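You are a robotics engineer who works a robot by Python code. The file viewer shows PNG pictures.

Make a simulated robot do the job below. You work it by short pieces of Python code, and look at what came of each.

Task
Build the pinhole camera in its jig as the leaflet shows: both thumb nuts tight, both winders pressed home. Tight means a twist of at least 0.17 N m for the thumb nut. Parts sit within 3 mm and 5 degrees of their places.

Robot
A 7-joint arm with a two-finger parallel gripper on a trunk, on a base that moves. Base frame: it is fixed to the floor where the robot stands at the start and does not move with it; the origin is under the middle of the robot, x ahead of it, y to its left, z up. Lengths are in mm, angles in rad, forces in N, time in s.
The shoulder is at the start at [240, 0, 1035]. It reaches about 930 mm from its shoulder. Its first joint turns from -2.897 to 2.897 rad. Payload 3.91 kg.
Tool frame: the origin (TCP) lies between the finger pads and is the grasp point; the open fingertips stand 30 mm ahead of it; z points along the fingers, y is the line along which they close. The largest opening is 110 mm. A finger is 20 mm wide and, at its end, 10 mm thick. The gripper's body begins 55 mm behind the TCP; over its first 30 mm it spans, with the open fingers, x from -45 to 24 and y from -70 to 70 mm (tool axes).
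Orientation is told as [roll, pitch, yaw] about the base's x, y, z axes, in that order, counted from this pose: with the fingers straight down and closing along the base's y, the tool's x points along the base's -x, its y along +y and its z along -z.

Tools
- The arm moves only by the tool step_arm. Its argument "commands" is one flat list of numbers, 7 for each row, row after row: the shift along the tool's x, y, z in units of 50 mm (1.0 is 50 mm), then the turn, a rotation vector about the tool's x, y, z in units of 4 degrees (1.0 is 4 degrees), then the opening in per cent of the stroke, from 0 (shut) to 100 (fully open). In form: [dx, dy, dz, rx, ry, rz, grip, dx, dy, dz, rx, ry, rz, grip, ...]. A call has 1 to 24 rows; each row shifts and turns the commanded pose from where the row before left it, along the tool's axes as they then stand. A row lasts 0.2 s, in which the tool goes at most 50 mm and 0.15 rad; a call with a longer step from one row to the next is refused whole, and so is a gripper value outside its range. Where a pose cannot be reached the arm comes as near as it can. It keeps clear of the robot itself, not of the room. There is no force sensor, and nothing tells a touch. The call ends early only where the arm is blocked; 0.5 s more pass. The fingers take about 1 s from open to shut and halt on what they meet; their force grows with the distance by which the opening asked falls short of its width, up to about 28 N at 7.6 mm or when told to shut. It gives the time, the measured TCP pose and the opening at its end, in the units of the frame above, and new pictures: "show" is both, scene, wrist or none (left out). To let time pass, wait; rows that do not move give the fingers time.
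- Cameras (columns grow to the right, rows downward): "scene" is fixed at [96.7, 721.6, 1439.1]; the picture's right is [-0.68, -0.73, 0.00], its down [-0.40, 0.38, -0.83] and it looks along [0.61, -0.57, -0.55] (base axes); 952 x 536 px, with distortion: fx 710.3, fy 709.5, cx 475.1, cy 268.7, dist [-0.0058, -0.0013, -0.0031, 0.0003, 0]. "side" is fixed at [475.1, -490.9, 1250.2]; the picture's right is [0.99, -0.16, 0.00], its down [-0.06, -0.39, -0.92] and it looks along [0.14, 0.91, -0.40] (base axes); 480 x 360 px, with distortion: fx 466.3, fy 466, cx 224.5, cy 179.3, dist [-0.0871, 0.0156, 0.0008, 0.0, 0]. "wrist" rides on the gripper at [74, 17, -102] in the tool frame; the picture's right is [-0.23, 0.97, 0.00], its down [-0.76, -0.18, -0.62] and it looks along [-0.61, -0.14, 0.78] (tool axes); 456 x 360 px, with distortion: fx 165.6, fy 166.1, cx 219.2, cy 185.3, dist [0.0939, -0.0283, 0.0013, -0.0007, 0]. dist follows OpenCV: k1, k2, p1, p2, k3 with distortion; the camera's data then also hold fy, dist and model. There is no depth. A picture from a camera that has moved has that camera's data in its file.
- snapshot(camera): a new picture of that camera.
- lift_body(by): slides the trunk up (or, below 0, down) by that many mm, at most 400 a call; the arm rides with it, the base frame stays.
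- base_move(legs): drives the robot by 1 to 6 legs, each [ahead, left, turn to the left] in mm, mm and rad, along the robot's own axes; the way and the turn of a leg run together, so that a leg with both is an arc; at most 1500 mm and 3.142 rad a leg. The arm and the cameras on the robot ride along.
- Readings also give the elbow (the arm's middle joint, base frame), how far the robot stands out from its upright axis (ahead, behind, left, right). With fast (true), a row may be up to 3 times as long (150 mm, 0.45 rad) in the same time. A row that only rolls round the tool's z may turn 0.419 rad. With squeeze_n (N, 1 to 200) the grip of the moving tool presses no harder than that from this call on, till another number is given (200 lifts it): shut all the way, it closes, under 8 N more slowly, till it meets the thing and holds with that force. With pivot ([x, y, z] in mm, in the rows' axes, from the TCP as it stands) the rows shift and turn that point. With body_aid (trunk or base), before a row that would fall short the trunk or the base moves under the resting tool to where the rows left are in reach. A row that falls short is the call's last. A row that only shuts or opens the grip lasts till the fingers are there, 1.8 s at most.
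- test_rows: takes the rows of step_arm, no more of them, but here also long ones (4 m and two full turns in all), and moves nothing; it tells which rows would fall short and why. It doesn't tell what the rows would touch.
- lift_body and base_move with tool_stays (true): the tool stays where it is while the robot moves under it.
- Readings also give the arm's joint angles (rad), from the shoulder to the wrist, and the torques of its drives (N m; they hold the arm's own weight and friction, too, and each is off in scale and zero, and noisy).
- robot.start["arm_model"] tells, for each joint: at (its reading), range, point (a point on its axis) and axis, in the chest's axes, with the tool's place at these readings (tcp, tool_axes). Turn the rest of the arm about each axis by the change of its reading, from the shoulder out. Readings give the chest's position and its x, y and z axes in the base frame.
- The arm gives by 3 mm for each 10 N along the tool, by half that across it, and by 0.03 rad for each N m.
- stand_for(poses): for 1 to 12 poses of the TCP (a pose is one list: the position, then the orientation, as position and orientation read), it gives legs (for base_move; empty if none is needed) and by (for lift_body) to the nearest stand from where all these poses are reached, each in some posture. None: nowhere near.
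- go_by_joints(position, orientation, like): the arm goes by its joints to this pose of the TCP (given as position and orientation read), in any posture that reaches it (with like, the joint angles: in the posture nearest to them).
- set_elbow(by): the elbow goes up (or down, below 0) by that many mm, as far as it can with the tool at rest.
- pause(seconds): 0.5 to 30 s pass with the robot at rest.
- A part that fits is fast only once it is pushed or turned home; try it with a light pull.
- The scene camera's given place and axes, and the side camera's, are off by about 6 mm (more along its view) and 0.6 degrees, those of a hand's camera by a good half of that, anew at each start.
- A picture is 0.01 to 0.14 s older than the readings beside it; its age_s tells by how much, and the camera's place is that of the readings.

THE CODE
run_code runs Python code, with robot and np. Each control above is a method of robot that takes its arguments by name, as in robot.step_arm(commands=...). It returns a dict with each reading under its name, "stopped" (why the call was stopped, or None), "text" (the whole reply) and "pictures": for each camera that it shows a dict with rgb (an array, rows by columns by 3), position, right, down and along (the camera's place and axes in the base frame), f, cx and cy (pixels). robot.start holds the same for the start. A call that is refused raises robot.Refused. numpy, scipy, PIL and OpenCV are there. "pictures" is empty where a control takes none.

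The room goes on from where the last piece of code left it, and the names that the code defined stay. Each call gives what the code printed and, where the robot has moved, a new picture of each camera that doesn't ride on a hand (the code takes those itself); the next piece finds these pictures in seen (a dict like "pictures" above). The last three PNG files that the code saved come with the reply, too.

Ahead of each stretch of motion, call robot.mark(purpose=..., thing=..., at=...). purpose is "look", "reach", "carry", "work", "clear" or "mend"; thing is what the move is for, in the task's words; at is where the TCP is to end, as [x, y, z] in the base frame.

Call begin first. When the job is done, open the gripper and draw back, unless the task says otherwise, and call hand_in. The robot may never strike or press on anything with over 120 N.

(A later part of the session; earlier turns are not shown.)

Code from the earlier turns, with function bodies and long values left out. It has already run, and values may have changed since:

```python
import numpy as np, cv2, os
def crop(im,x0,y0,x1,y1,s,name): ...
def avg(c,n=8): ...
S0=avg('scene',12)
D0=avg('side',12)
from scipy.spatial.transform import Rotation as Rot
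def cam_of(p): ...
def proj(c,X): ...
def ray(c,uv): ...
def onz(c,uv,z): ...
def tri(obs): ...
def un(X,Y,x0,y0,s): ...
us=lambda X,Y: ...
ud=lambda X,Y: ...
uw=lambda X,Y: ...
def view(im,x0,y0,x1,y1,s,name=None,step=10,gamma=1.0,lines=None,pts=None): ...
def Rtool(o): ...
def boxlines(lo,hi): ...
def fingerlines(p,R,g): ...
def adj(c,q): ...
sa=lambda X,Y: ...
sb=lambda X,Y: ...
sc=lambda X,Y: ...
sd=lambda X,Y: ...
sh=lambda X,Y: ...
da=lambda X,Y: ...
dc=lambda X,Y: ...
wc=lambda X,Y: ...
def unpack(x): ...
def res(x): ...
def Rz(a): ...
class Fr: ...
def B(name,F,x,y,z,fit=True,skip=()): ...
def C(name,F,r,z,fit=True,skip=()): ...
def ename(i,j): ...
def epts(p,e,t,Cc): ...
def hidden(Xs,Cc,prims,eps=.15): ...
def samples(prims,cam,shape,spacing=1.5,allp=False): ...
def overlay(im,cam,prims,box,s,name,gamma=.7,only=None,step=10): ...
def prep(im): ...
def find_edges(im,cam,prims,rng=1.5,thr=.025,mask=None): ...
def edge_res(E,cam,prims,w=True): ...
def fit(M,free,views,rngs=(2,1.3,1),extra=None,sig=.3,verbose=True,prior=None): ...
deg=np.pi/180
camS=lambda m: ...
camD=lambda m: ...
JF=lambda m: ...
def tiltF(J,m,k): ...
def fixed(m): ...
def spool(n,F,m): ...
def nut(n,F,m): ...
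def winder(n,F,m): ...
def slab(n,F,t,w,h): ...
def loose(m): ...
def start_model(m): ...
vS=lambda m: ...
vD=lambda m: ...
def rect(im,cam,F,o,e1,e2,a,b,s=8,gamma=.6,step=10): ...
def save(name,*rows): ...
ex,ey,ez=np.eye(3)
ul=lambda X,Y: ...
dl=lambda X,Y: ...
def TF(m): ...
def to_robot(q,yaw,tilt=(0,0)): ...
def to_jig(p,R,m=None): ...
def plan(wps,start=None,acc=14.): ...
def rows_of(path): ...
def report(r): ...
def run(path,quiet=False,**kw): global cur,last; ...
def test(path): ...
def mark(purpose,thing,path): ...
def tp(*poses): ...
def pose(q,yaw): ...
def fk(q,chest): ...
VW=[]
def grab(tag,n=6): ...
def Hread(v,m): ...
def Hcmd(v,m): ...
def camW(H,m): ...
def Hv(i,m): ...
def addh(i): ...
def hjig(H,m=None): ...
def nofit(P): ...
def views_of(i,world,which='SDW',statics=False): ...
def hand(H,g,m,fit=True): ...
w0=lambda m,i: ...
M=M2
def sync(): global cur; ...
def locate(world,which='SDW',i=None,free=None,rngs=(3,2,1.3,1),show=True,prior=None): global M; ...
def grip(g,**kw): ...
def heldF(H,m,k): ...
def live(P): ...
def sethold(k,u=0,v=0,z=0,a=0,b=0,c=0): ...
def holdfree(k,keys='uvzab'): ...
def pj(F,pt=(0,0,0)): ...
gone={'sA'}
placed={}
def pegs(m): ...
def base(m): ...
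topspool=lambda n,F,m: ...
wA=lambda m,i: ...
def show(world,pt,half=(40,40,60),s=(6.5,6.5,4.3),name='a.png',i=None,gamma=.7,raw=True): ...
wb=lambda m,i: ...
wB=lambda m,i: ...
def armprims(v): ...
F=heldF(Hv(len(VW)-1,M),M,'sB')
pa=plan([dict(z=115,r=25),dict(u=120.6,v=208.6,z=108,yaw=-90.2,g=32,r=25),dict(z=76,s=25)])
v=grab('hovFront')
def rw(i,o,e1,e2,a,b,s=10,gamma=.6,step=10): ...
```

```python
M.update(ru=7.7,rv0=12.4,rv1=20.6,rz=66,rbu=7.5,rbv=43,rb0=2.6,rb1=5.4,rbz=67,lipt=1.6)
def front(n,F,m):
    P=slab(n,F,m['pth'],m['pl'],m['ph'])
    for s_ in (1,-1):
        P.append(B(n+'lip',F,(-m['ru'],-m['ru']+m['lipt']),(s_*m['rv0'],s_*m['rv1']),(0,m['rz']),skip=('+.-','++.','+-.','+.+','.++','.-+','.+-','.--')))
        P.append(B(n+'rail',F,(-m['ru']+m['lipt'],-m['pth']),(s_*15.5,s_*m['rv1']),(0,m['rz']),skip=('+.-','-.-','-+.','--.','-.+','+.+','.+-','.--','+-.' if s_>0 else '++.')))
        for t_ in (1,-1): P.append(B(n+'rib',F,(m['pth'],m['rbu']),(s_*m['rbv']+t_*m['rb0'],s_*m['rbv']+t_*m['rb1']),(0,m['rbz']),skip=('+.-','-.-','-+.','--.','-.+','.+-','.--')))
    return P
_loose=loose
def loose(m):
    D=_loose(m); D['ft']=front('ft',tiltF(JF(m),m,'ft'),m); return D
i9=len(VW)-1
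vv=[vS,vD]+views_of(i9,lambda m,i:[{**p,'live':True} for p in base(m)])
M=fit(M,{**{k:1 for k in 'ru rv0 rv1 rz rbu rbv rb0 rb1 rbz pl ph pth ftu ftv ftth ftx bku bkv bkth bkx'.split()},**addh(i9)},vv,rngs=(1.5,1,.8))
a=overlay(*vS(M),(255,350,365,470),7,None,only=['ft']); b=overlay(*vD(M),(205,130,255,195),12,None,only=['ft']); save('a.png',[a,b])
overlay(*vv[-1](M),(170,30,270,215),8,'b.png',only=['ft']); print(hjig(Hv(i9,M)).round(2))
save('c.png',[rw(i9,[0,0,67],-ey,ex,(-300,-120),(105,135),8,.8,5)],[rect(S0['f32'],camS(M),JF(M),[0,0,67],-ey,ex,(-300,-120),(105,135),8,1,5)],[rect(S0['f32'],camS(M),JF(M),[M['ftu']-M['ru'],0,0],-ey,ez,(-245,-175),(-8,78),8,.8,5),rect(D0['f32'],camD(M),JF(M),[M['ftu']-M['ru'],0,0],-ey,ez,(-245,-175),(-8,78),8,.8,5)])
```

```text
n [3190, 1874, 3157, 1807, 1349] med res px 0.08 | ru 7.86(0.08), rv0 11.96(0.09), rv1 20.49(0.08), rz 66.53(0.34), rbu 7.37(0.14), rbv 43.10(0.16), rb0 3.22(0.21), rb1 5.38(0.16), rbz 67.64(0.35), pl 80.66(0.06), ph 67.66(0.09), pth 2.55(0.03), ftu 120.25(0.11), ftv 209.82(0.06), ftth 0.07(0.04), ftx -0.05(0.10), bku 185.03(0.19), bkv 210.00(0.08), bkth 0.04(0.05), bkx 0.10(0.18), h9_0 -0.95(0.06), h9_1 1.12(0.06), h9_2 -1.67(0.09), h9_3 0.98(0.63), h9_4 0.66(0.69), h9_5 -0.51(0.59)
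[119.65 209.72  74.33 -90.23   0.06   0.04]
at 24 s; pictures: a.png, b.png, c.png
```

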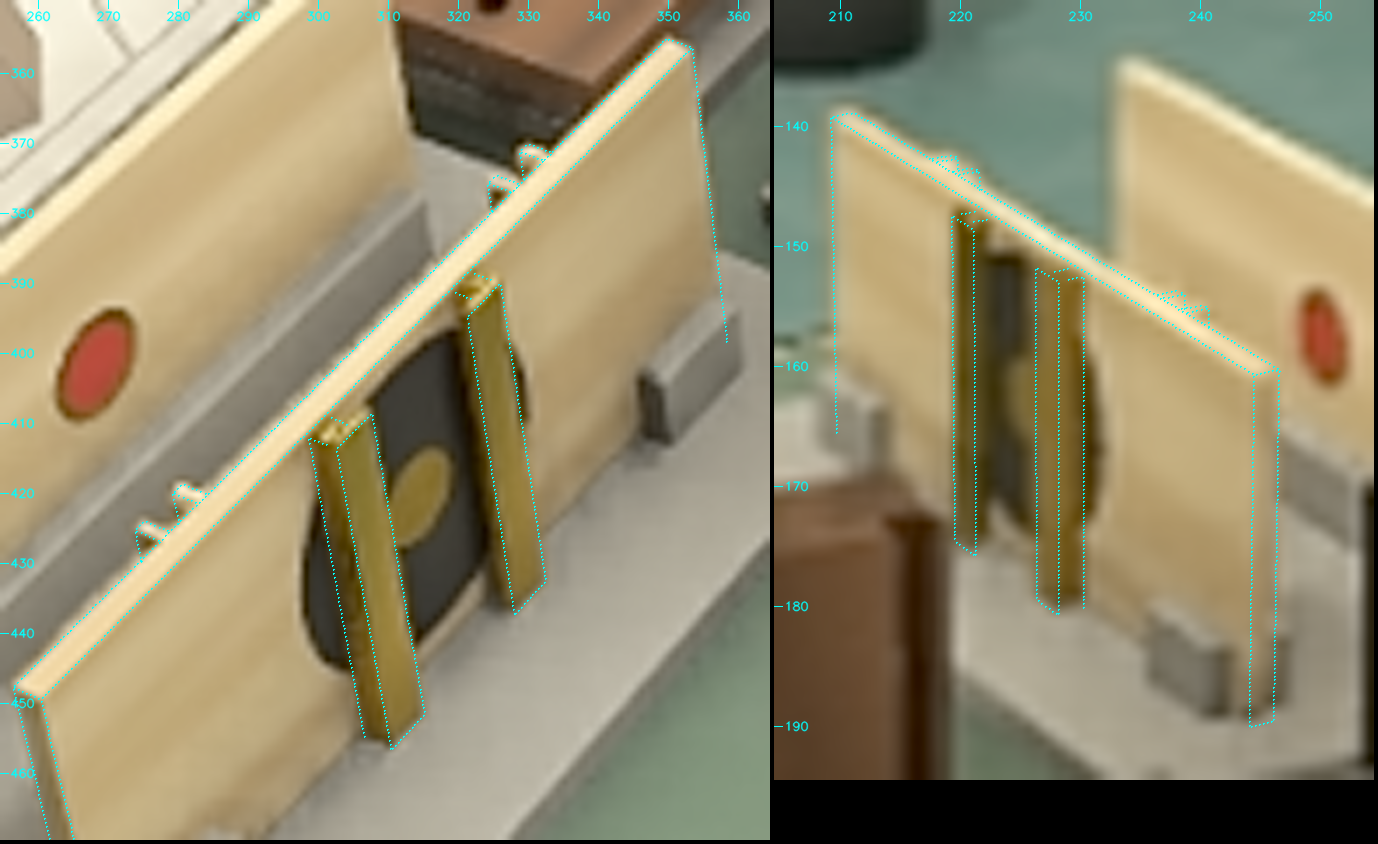

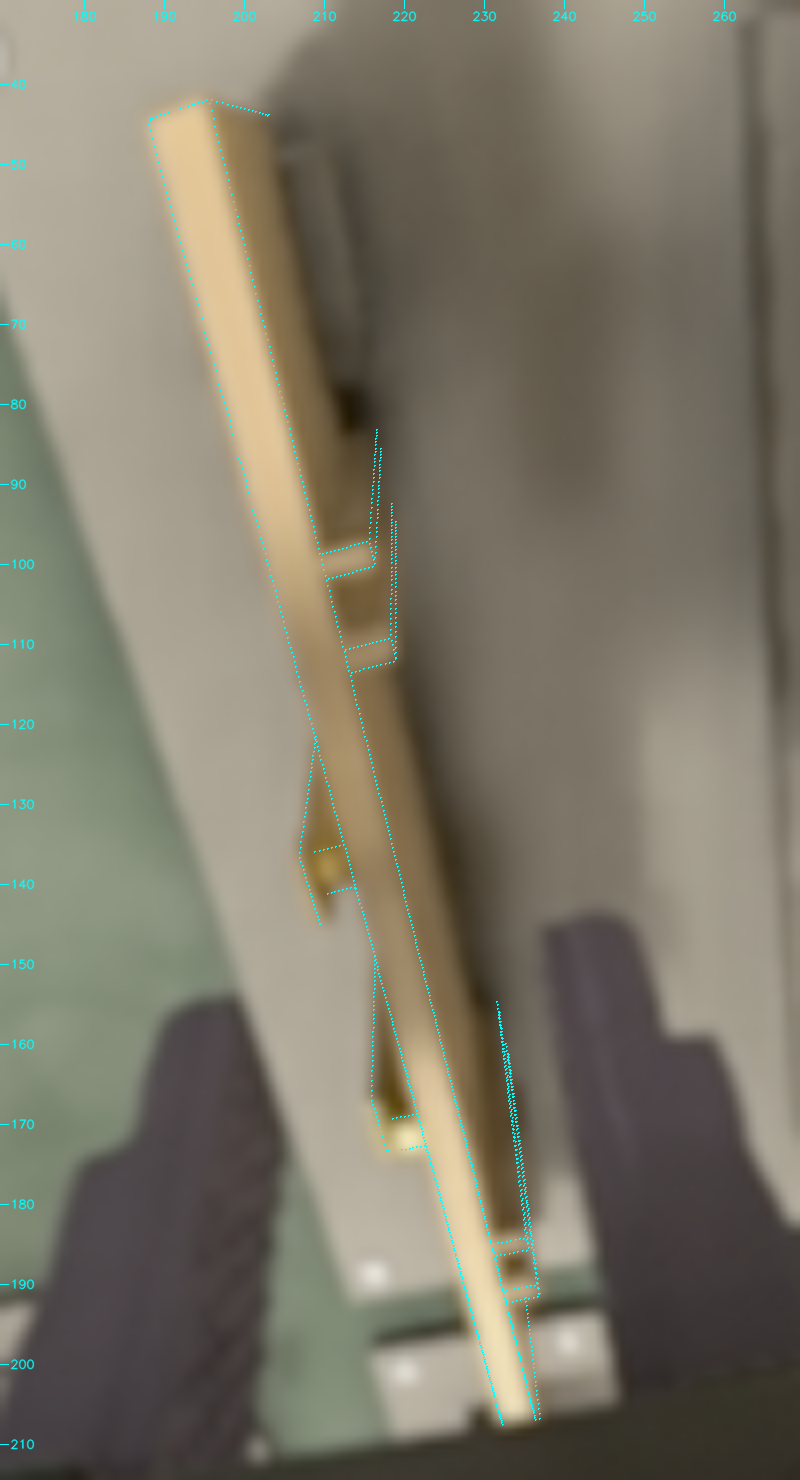

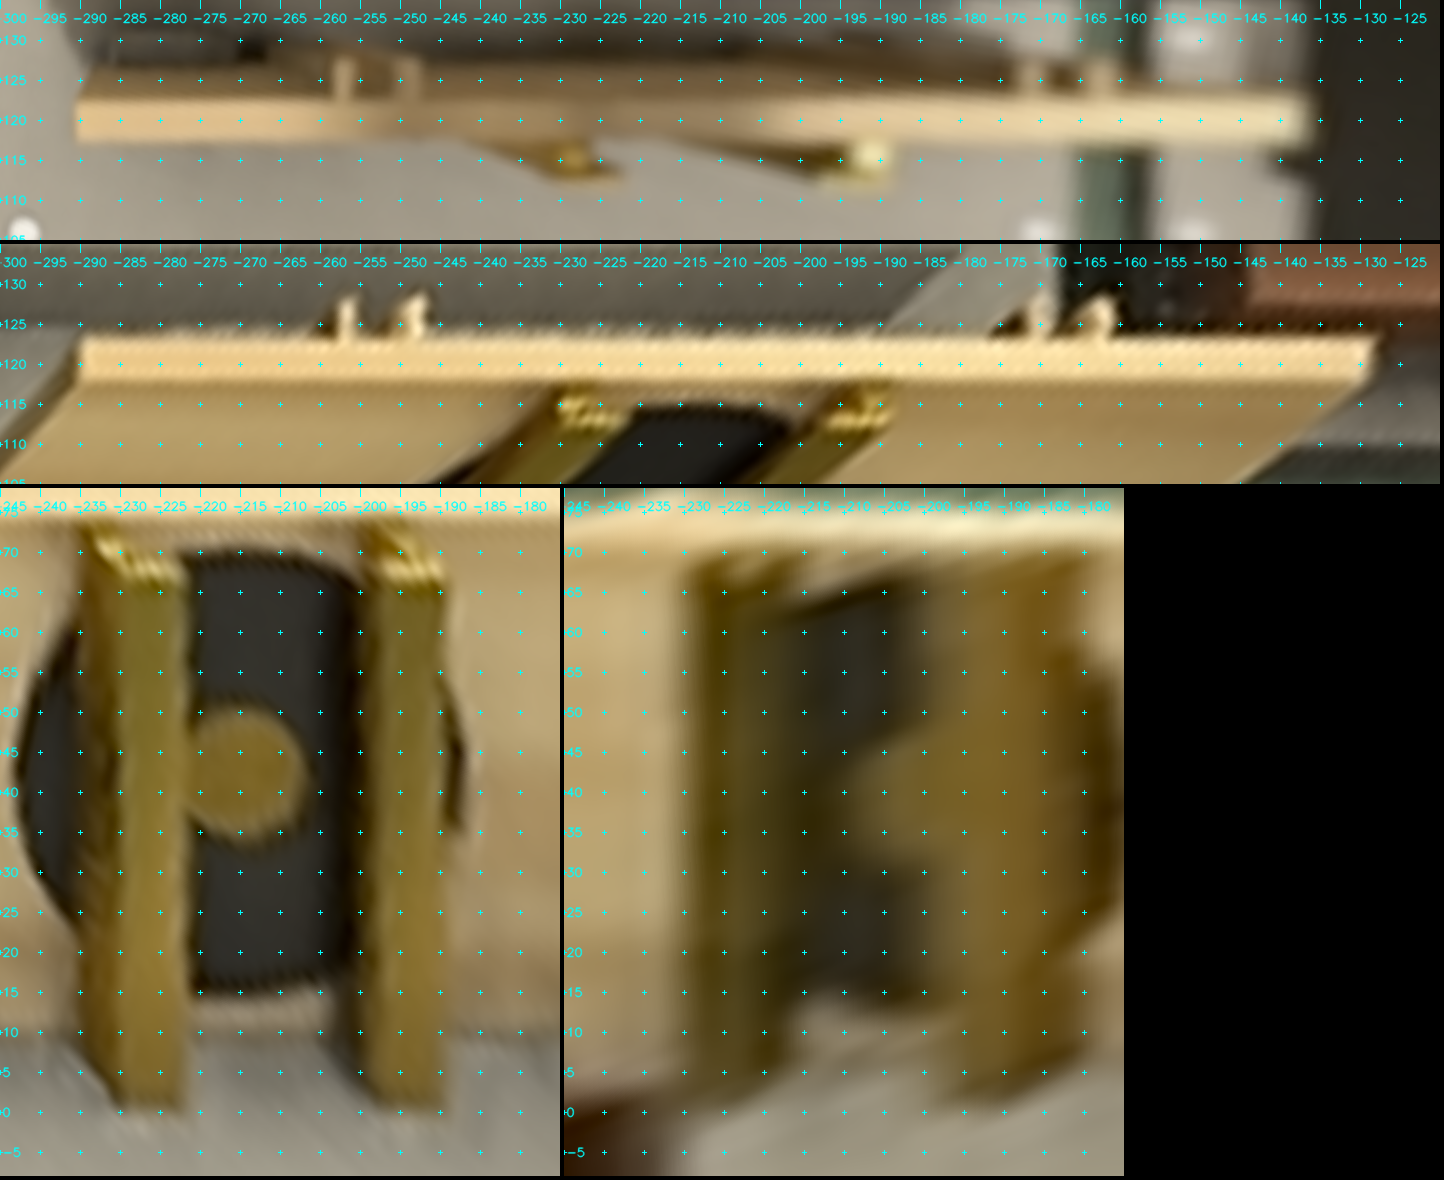

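```python
pa=plan([dict(u=121.0,v=208.7,z=47,yaw=-90.05,s=18)])
mark('reach','front panel',pa); run(pa,quiet=True); grip(0,squeeze_n=200)
gone.add('ft'); sethold('ft',0,0,22.3)
topfront=lambda n,F,m:front(n,F.sub([0,0,-m['ph']]),m)
wF=lambda m,i:base(m)+live(topfront('ft',heldF(Hv(i,m),m,'ft'),m))
v=grab('gripFront'); h=locate(wF,free=holdfree('ft','uvzabc'))
F=heldF(Hv(len(VW)-1,M),M,'ft'); print('top',pj(F),'bottom',pj(F,[0,0,-M['ph']]))
show(wF,[120,210,50],raw=False)
```

```text
t 26.2 read [121.82 207.45  48.34 -89.88  -0.05  -0.12] err [ 0.82 -1.25  1.34  0.17 -0.05 -0.12] gap 4.2 stop None
  q [-0.229, 1.775, -1.646, 1.292, -1.354, 1.559, -0.41] tq [-1.24, 14.7, 8.52, -2.0, -0.08, 0.14, 0.02] elbow [574.5, 114.4, 1105.3] chest 1034.2
n [699, 277, 1090] med res px 0.11 | h10_0 -0.77(0.05), h10_1 0.17(0.04), h10_2 -0.77(0.10), h10_3 1.51(0.74), h10_4 1.71(0.96), h10_5 5.36(0.61), ft_u 0.05(0.07), ft_v 1.02(0.06), ft_z 21.51(0.15), ft_a -0.18(0.12), ft_b -0.26(0.14), ft_c -0.15(0.06)
hand [120.23 208.87  46.23 -89.74   0.09   0.1 ]
top [120.31 209.86  67.74  -0.1   -0.16   0.11] bottom [120.5  209.74   0.08  -0.1   -0.16   0.11]
at 26 s; pictures: scene, side, a.png
```

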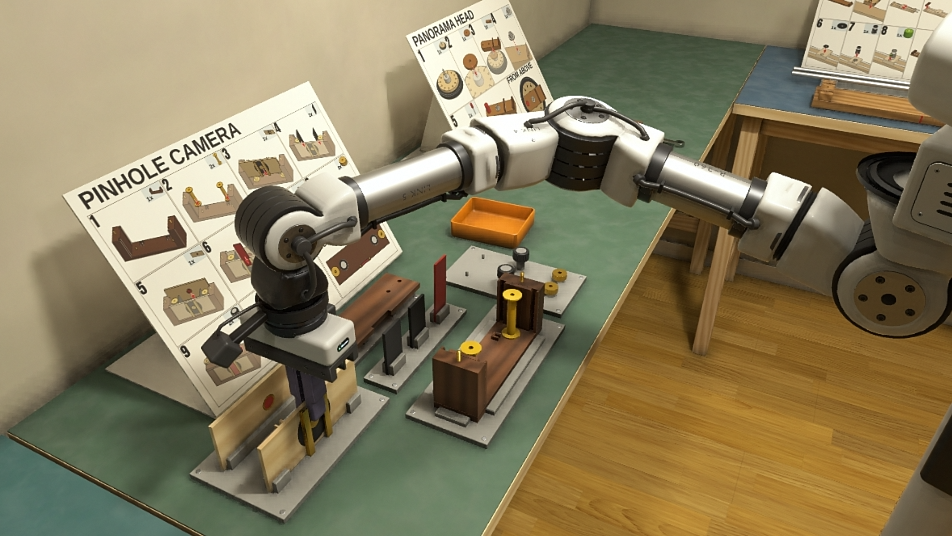

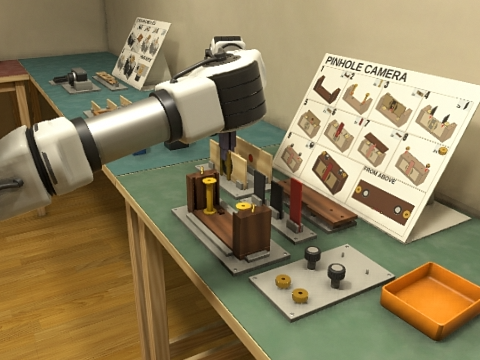

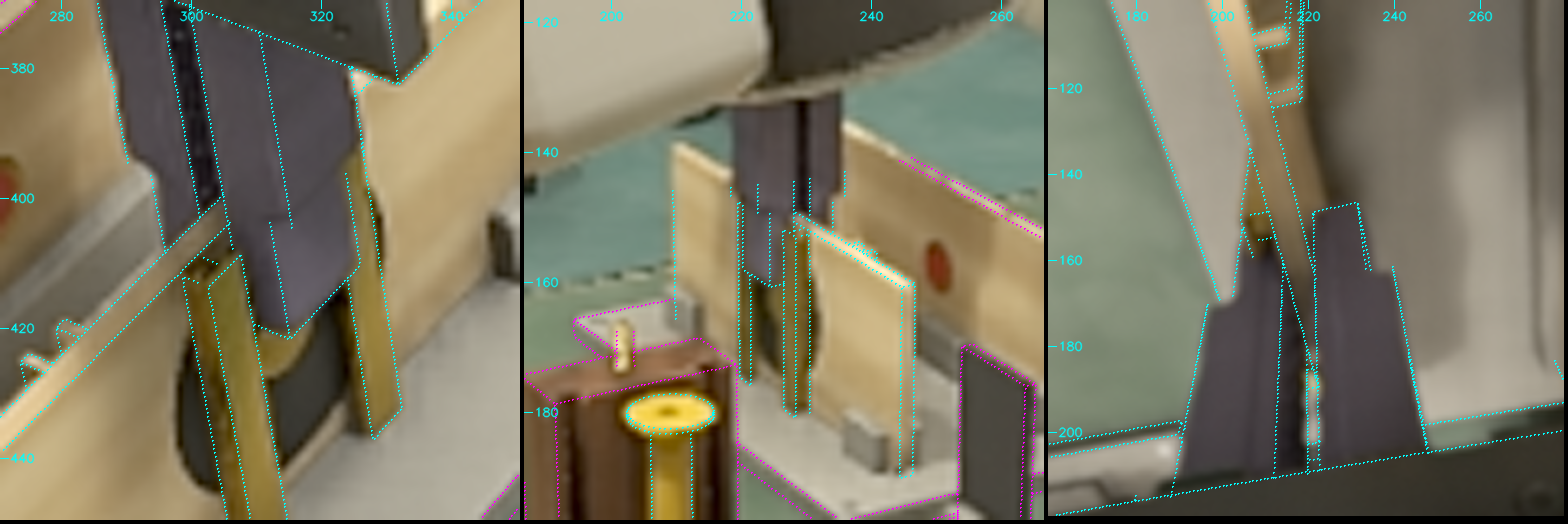

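```python
pa=plan([dict(z=66,s=16,r=4),dict(z=153,r=40),dict(u=-21.8,v=-1.8,r=14),dict(z=130,s=14)])
print(len(pa)); mark('carry','front panel',pa); run(pa)
v=grab('hovGrooveF'); h=locate(wF,free=holdfree('ft','uvzabc'))
def ends(k,hh,L):
    F=heldF(Hv(len(VW)-1,M),M,k); print('top',pj(F),'\nbottom L',pj(F,[0,L,-hh])[:3],'R',pj(F,[0,-L,-hh])[:3],'mid',pj(F,[0,0,-hh])[:3])
ends('ft',M['ph'],M['pl'])
def gl(m): # groove mouths, drawn only
    return [{**B('gr',JF(m),(a*19.4,a*25.4),(b*76,b*81),(78.2,78.35),False),'ghost':True} for a in (1,-1) for b in (1,-1)]
vs=views_of(len(VW)-1,lambda m,i:wF(m,i)+gl(m))
overlay(*vs[0](M),(420,225,560,385),8,'a.png'); overlay(*vs[2](M),(150,40,310,220),7,'b.png',step=20); overlay(*vs[1](M),(170,120,290,240),8,'c.png');
```

```text
14
t 29.5 read [-20.23  -2.5  129.95 -89.88  -0.05  -0.12] err [ 1.57 -0.7  -0.05  0.17 -0.05 -0.12] gap 4.1 stop None
  q [0.504, 1.892, -1.319, 2.068, -1.169, 1.628, -0.305] tq [-0.5, 9.14, 8.62, -4.19, -0.12, 0.19, -0.02] elbow [552.9, -137.4, 1158.9] chest 1034.2
n [618, 94, 2112] med res px 0.12 | h11_0 -0.11(0.04), h11_1 0.62(0.06), h11_2 -0.22(0.09), h11_3 -1.63(0.54), h11_4 -0.25(0.36), h11_5 4.08(0.39), ft_u 0.14(0.07), ft_v 1.02(0.07), ft_z 21.38(0.19), ft_a 0.10(0.15), ft_b 0.06(0.11), ft_c 0.04(0.06)
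hand [-21.91  -1.18 129.78 -89.82  -0.09  -0.01]
top [-21.78  -0.13 151.15   0.01   0.04   0.22] 
bottom L [-22.14  80.54  83.51] R [-21.52 -80.78  83.48] mid [-21.83  -0.12  83.5 ]
at 29 s; pictures: scene, side, a.png, b.png, c.png
```

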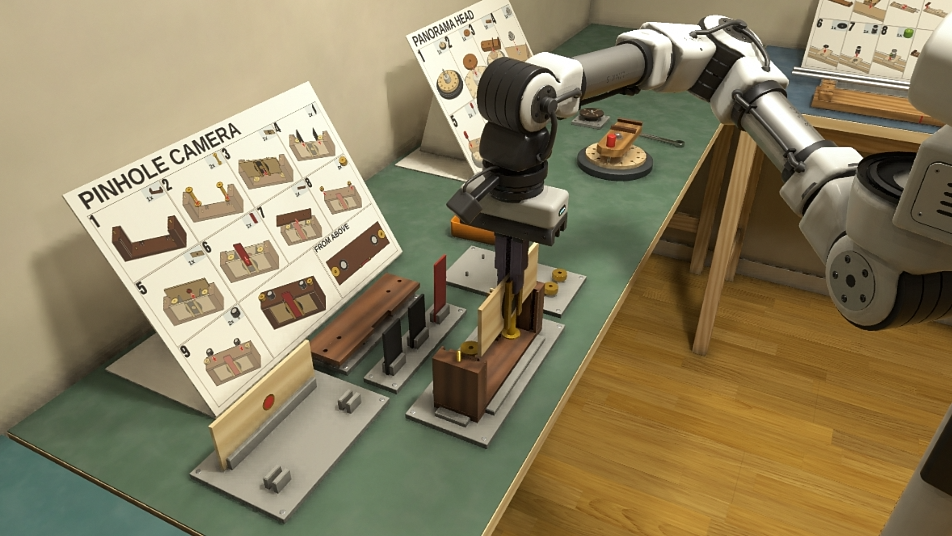

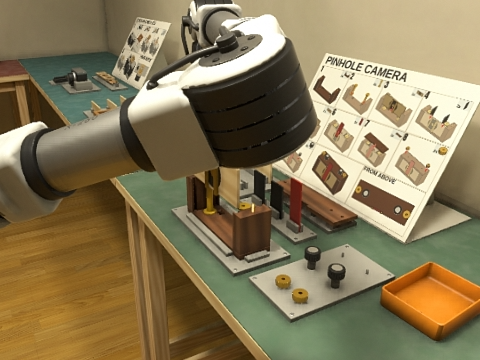

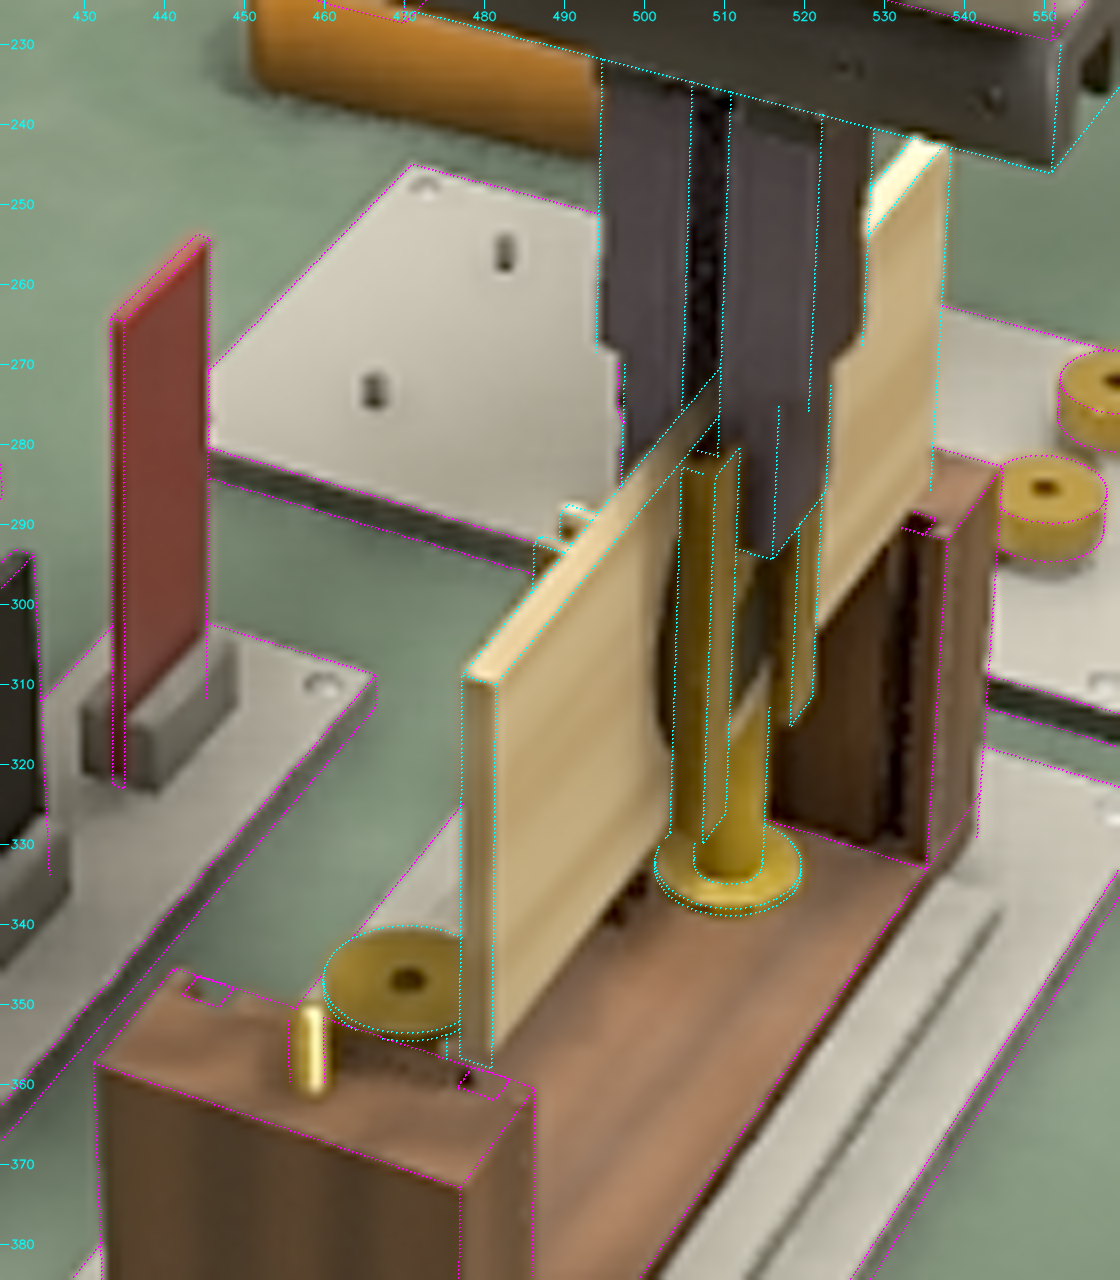

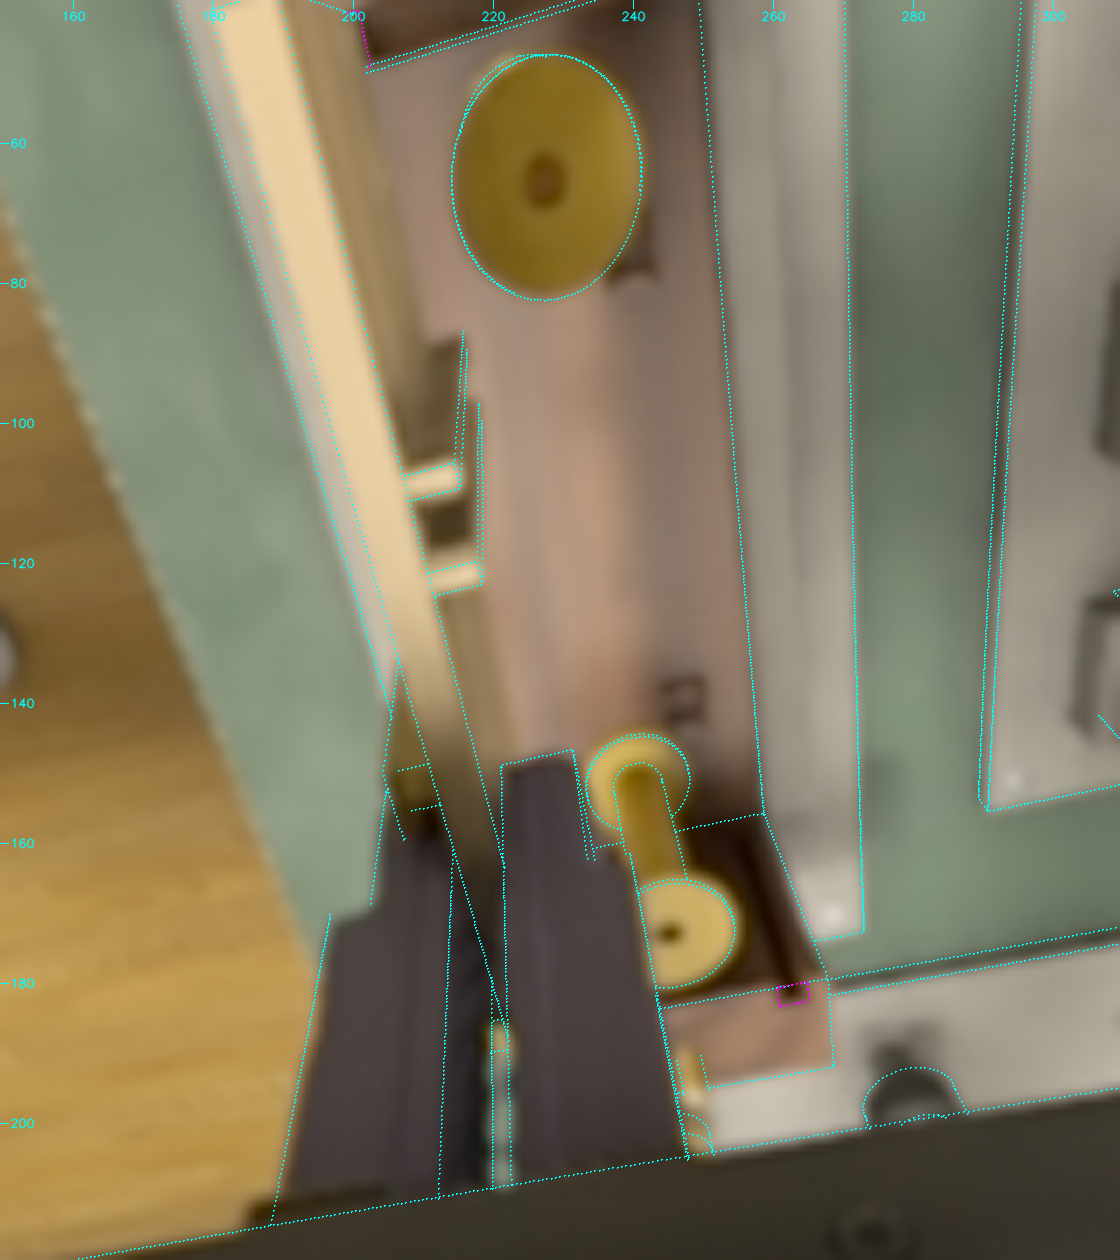

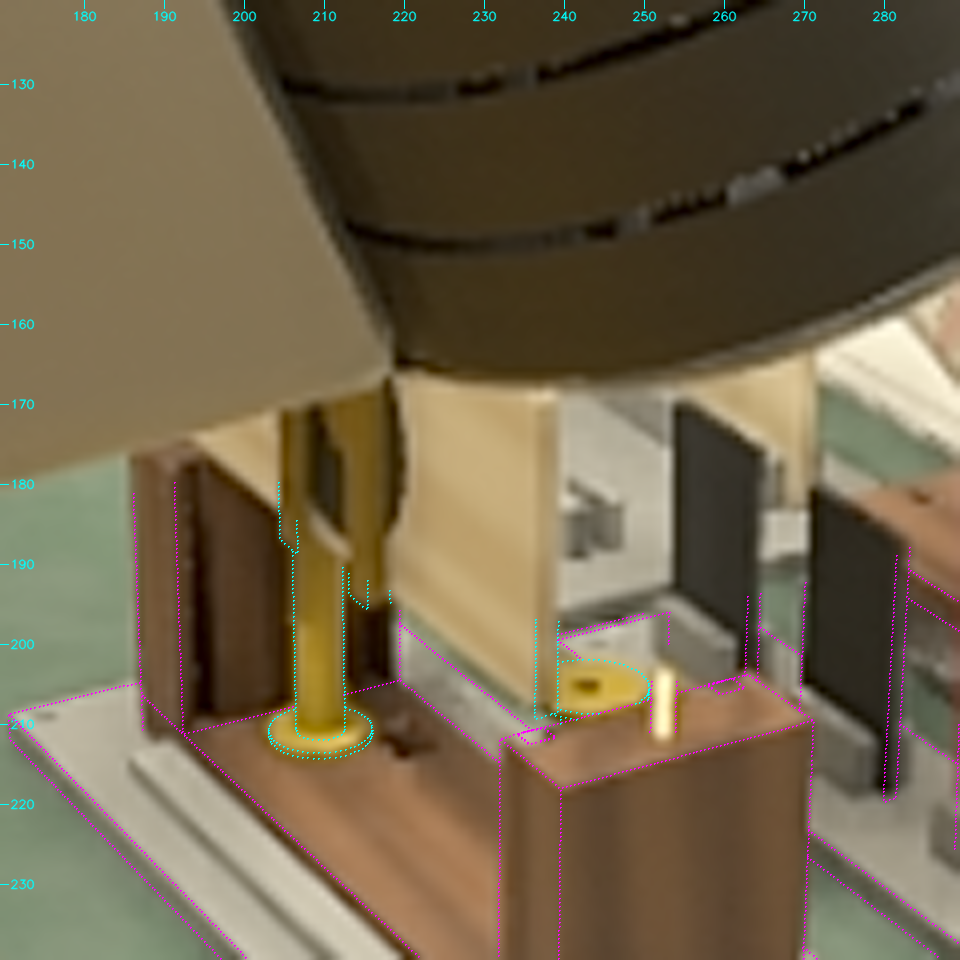

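```python
pa=plan([dict(u=-22.25,v=-1.7,yaw=-90.2,z=127,s=3,r=1),dict(z=119.5,s=3)])
mark('carry','front panel',pa); run(pa)
v=grab('inF'); h=locate(wF,free=holdfree('ft','uvzabc')); ends('ft',M['ph'],M['pl'])
```

```text
t 30.8 read [-22.45  -2.97 119.15 -90.28  -0.05  -0.06] err [-0.2  -1.27 -0.35 -0.08 -0.05 -0.06] gap 4.1 stop None
  q [0.506, 1.883, -1.339, 2.082, -1.187, 1.613, -0.293] tq [-0.86, 9.34, 8.1, -4.26, -0.01, 0.09, 0.13] elbow [552.2, -137.5, 1153.2] chest 1034.2
n [586, 95, 2124] med res px 0.12 | h12_0 -0.31(0.04), h12_1 0.38(0.06), h12_2 -0.19(0.08), h12_3 -2.07(0.54), h12_4 -0.04(0.37), h12_5 -0.19(0.38), ft_u 0.11(0.07), ft_v 1.04(0.07), ft_z 21.21(0.19), ft_a 0.19(0.15), ft_b 0.13(0.10), ft_c 0.13(0.06)
hand [-22.56  -1.32 119.31 -90.21  -0.12  -0.  ]
top [-22.45  -0.24 140.52   0.07   0.13  -0.08] 
bottom L [-22.5   80.51  72.97] R [-22.72 -80.81  72.76] mid [-22.61  -0.15  72.86]
at 31 s; pictures: scene, side
```

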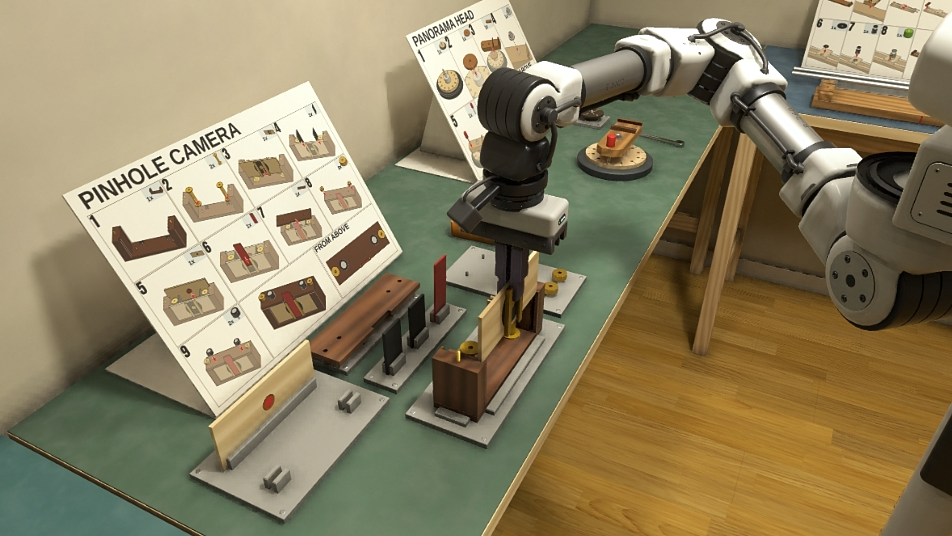

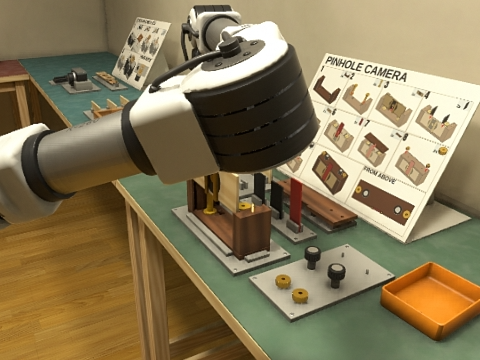

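```python
pa=plan([dict(u=-22.1,v=-1.6,z=63,s=14,r=1),dict(z=55.8,s=4)])
mark('carry','front panel',pa); run(pa)
v=grab('setF'); h=locate(wF,free=holdfree('ft','uvzabc')); ends('ft',M['ph'],M['pl'])
show(wF,[-22,0,50],half=(65,60,80),s=(4,4.3,3.2))
```

```text
t 32.5 read [-22.35  -1.95  55.65 -90.34  -0.1   -0.  ] err [-0.25 -0.35 -0.15 -0.14 -0.1   0.  ] gap 4.1 stop None
  q [0.497, 1.799, -1.461, 2.143, -1.319, 1.539, -0.26] tq [0.28, 9.67, 8.75, -2.42, -0.09, 0.08, 0.05] elbow [562.5, -134.2, 1122.0] chest 1035.7
n [427, 26, 2195] med res px 0.10 | h13_0 -1.02(0.03), h13_1 0.60(0.03), h13_2 0.30(0.08), h13_3 0.07(0.56), h13_4 0.25(0.43), h13_5 -1.96(0.31), ft_u -0.03(0.10), ft_v 1.05(0.11), ft_z 21.85(0.24), ft_a -0.56(0.21), ft_b -0.26(0.14), ft_c -0.15(0.10)
hand [-23.12  -1.    56.1  -90.31   0.     0.01]
top [-23.14   0.06  77.94  -0.56  -0.25  -0.47] 
bottom L [-22.19  80.04   9.5 ] R [-23.51 -81.26  11.08] mid [-22.85  -0.61  10.29]
at 33 s; pictures: scene, side, a.png
```

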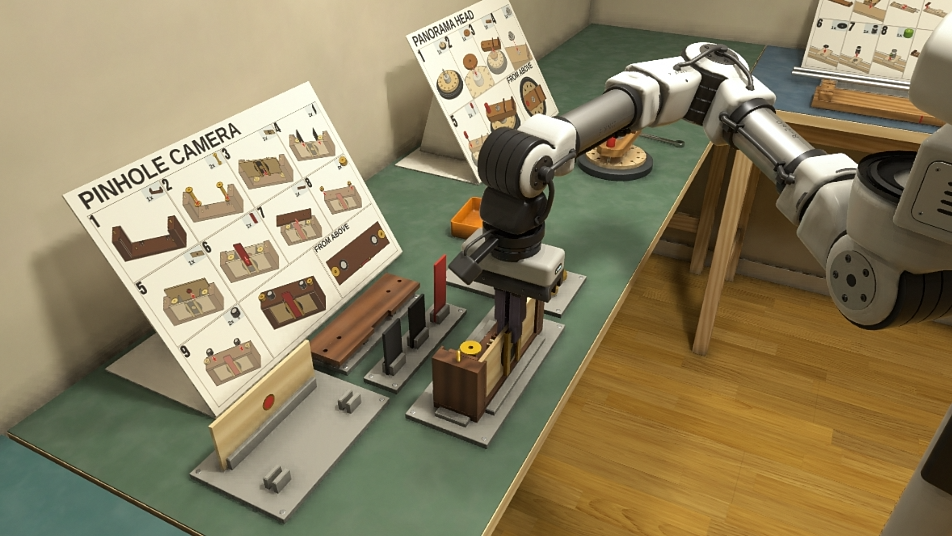

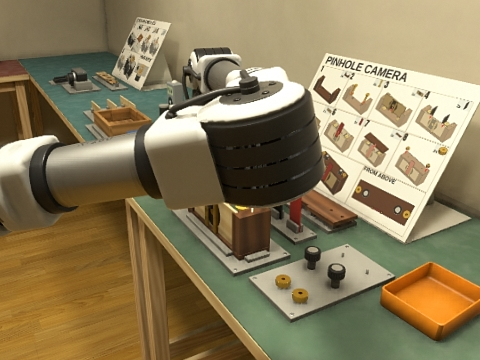

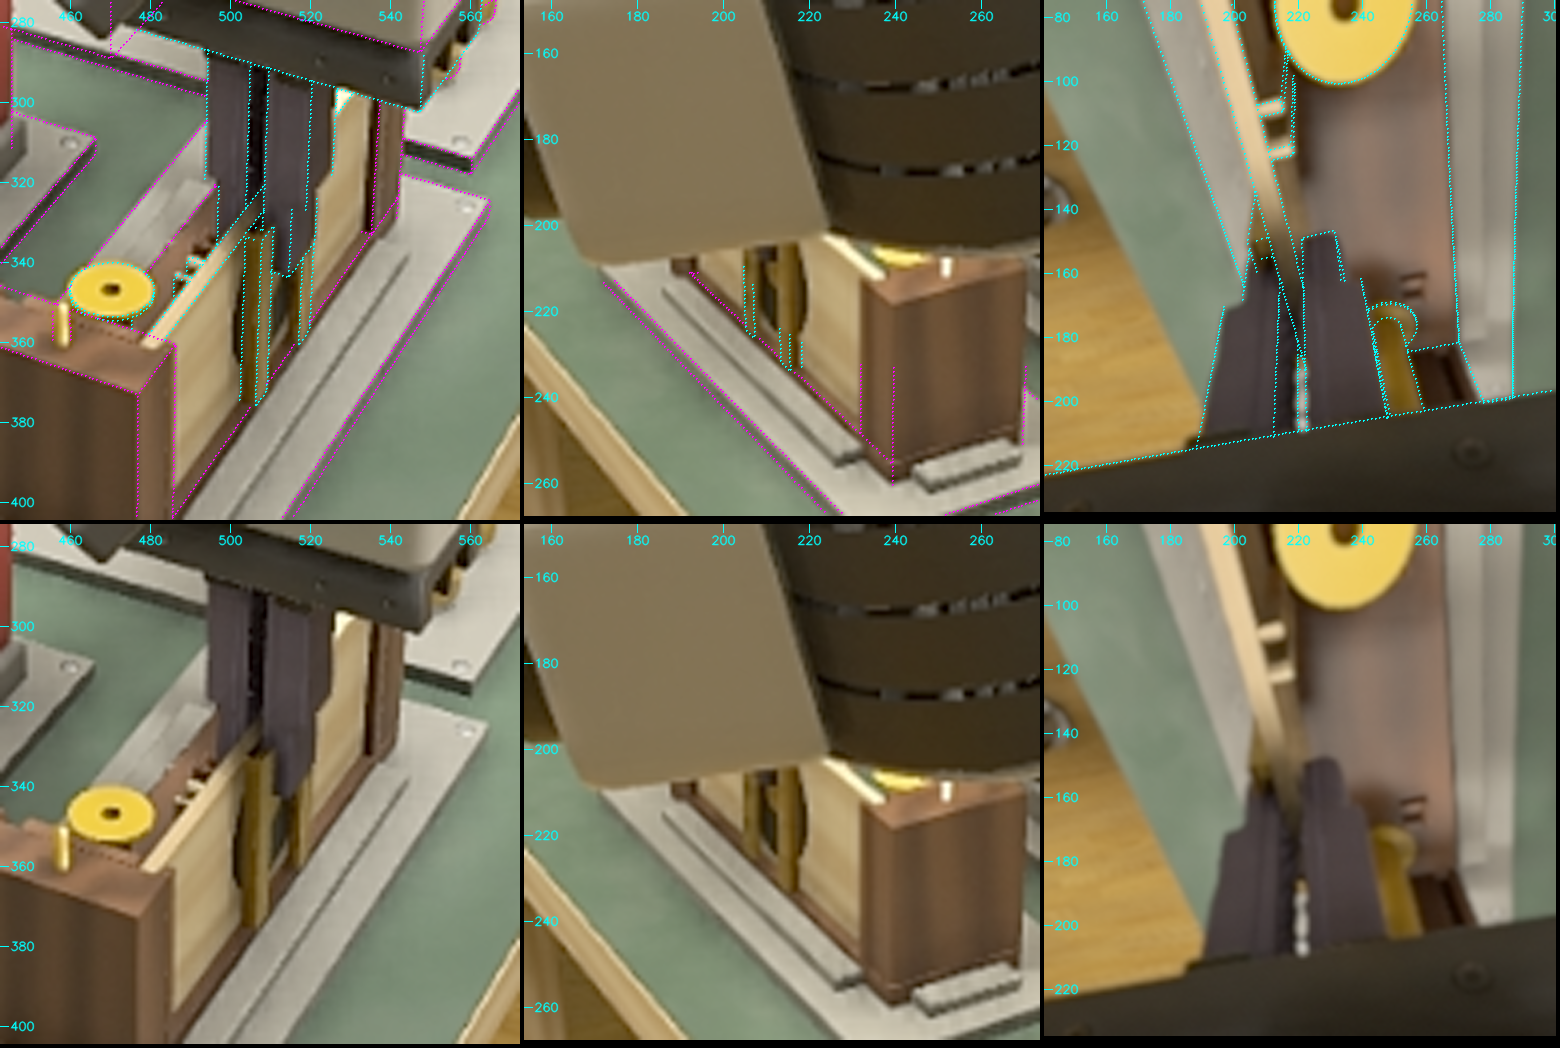

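```python
M.update(k0=9,k1=17,k2=19,kv=43,ki=2.3,ko=5,kh=4)
def slots(m):
    J=JF(m); P=[]
    for s_ in (1,-1):
        for t_ in (1,-1): P.append({**B('blk',J,(m['k0'],m['k1']),(s_*m['kv']+t_*m['ki'],s_*m['kv']+t_*m['ko']),(10.2,10.2+m['kh'])),'live':True})
        P.append({**B('blk',J,(m['k1'],m['k2']),(s_*m['kv']-m['ko'],s_*m['kv']+m['ko']),(10.2,10.2+m['kh'])),'live':True})
    return P
def tile(im,cam,pt,half,s,prims,gamma=.6):
    c=np.round(proj(cam,JF(M)(pt))[0]).astype(int); x0=int(np.clip(c[0]-half,0,im.shape[1]-2*half)); y0=int(np.clip(c[1]-half,0,im.shape[0]-2*half)); bx=(x0,y0,x0+2*half,y0+2*half)
    return view(im,*bx,s,None,gamma=gamma,step=0),overlay(im,cam,prims,bx,s,None,gamma=gamma,step=0)
cw_=lambda i:camW(Hv(i,M),M)
T_=[tile(S0['f32'],camS(M),[13,-43,12],10,16,slots(M)),tile(D0['f32'],camD(M),[13,43,12],10,16,slots(M)),tile(VW[2]['W'],cw_(2),[13,-45,12],16,10,slots(M),1),tile(VW[4]['W'],cw_(4),[13,-43,12],10,16,slots(M),.8),tile(VW[11]['W'],cw_(11),[13,-43,12],10,16,slots(M),.8)]
T2=[tile(VW[i]['W'],cw_(i),[13,vv_,12],10,16,slots(M),.8) for i,vv_ in ((13,-43),(12,-43),(11,43),(5,-43),(1,-43))]
save('a.png',[t[0] for t in T_],[t[1] for t in T_],[t[0] for t in T2],[t[1] for t in T2])
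```

```text
at 33 s; pictures: a.png
```

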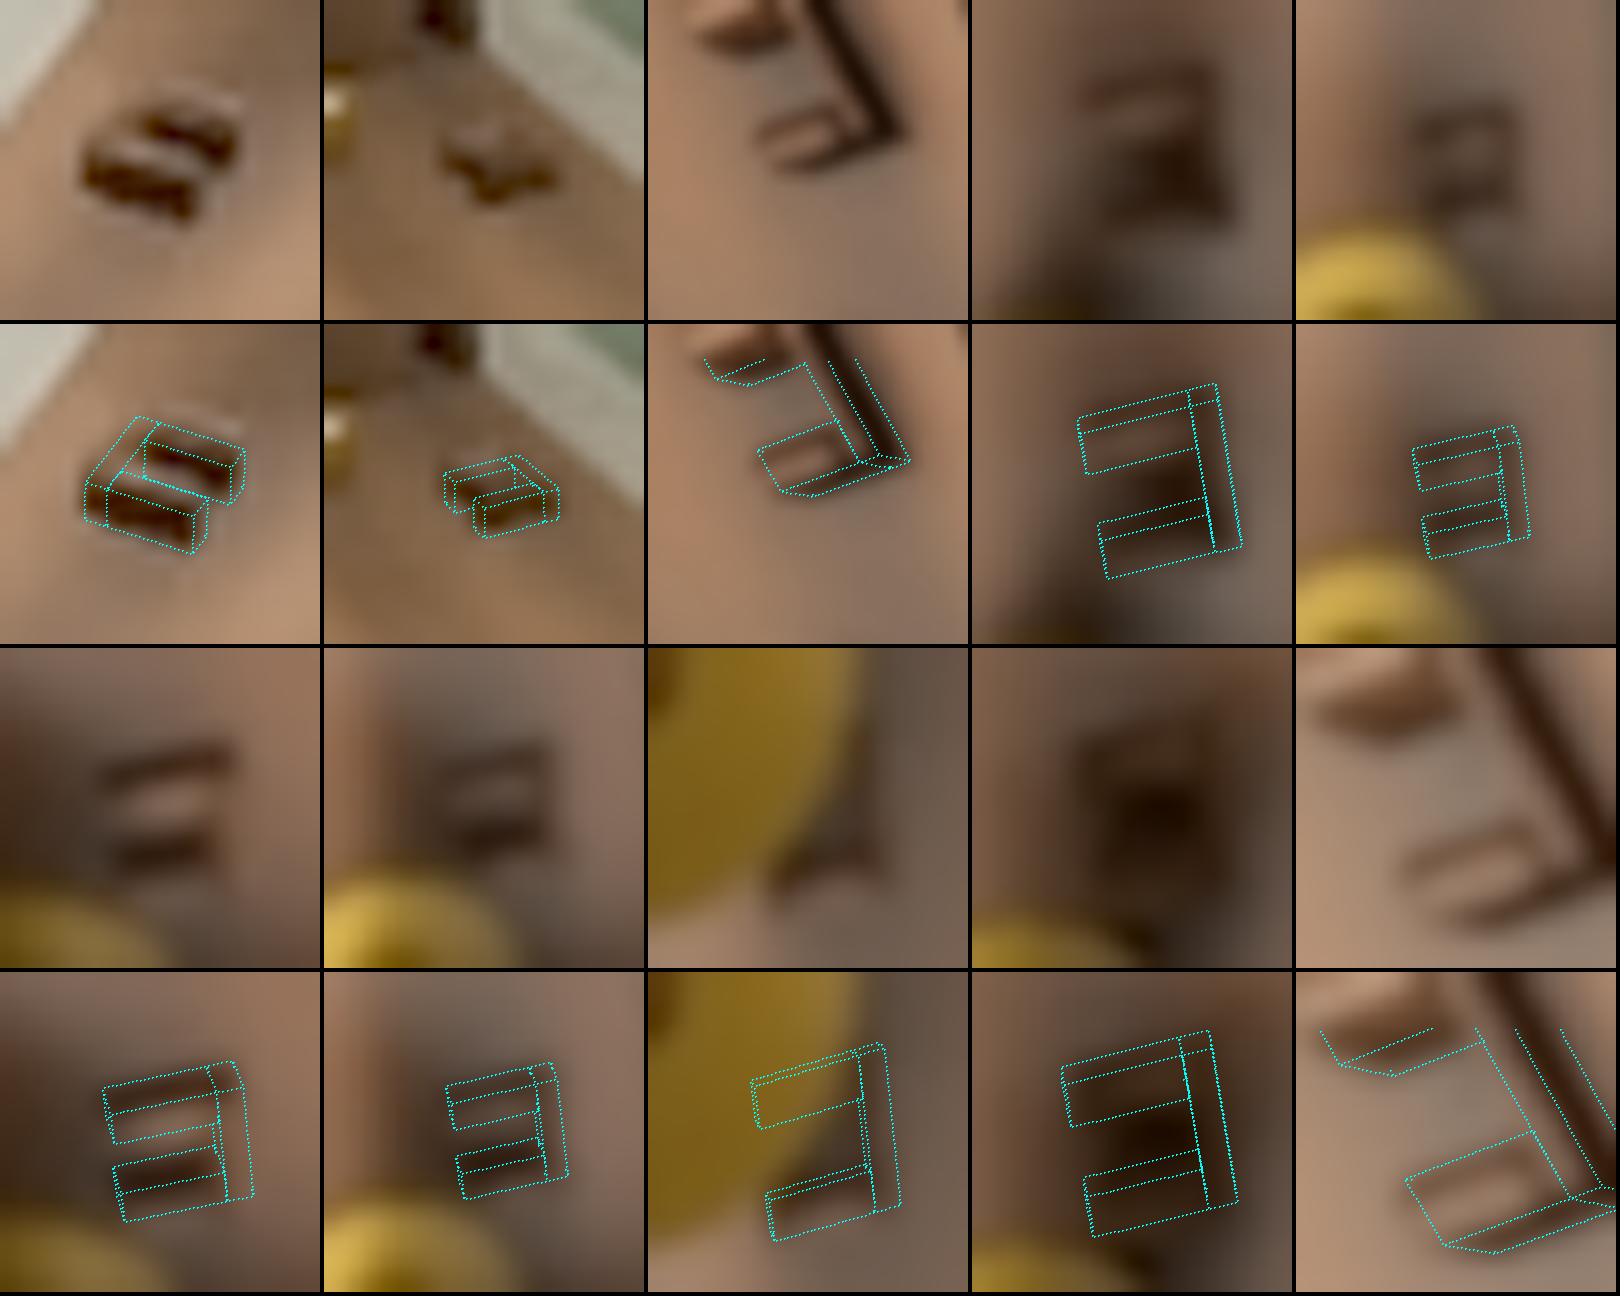

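```python
M.update(k1=16.5,k2=18.5,fpu=-22.7,fpv=0,fpth=0,fpx=0)
placed['ft']=lambda m:live(front('fp',JF(m).sub([m['fpu'],m['fpv'],10.2],R=Rz(m['fpth']*deg)@Rot.from_euler('y',m['fpx']*deg).as_matrix()),m))
robot.mark(purpose='clear',thing='front panel',at=[float(x) for x in to_robot([-22,0,100],-90)[0].round(1)])
grip(20,quiet=True)
pa=plan([dict(z=102,r=18),dict(u=110.3,v=-.7,z=97,yaw=-90.1,g=24,r=20),dict(z=62.4,s=20)])
mark('reach','baffle',pa); run(pa)
wl=lambda m,i:[{**p,'live':True} if p['n'] in('ba','bb') else p for p in base(m)]
v=grab('atBB'); h=locate(wl,free=dict(fpu=1,fpv=1,fpth=.5,fpx=.5,bbu=.3,bbv=.3,bbx=.3,bbth=.3,bat=.3,baw=.3,bah=.3))
show(wl,[110,0,50])
```

```text
t 35.9 read [110.12  -0.85  62.09 -89.82   0.3   -0.  ] err [-0.18 -0.15 -0.31  0.28  0.3   0.  ] gap 24.2 stop None
  q [0.311, 1.773, -1.532, 1.67, -1.361, 1.587, -0.555] tq [-0.33, 11.97, 9.64, -1.74, -0.05, 0.05, 0.13] elbow [586.1, -73.5, 1112.1] chest 1035.7
n [803, 159, 2404] med res px 0.12 | h14_0 -0.83(0.03), h14_1 1.13(0.04), h14_2 -0.75(0.07), h14_3 6.08(0.50), h14_4 3.72(0.56), h14_5 4.52(0.37), fpu -23.32(0.11), fpv 0.48(0.07), fpth -0.18(0.07), fpx 0.24(0.12), bbu 109.95(0.13), bbv 0.05(0.16), bbx 0.34(0.14), bbth -0.17(0.21), bat 1.78(0.04), baw 17.87(0.09), bah 67.77(0.16)
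hand [109.47   0.43  61.65 -89.84   0.35   0.21]
at 36 s; pictures: scene, side, a.png
```

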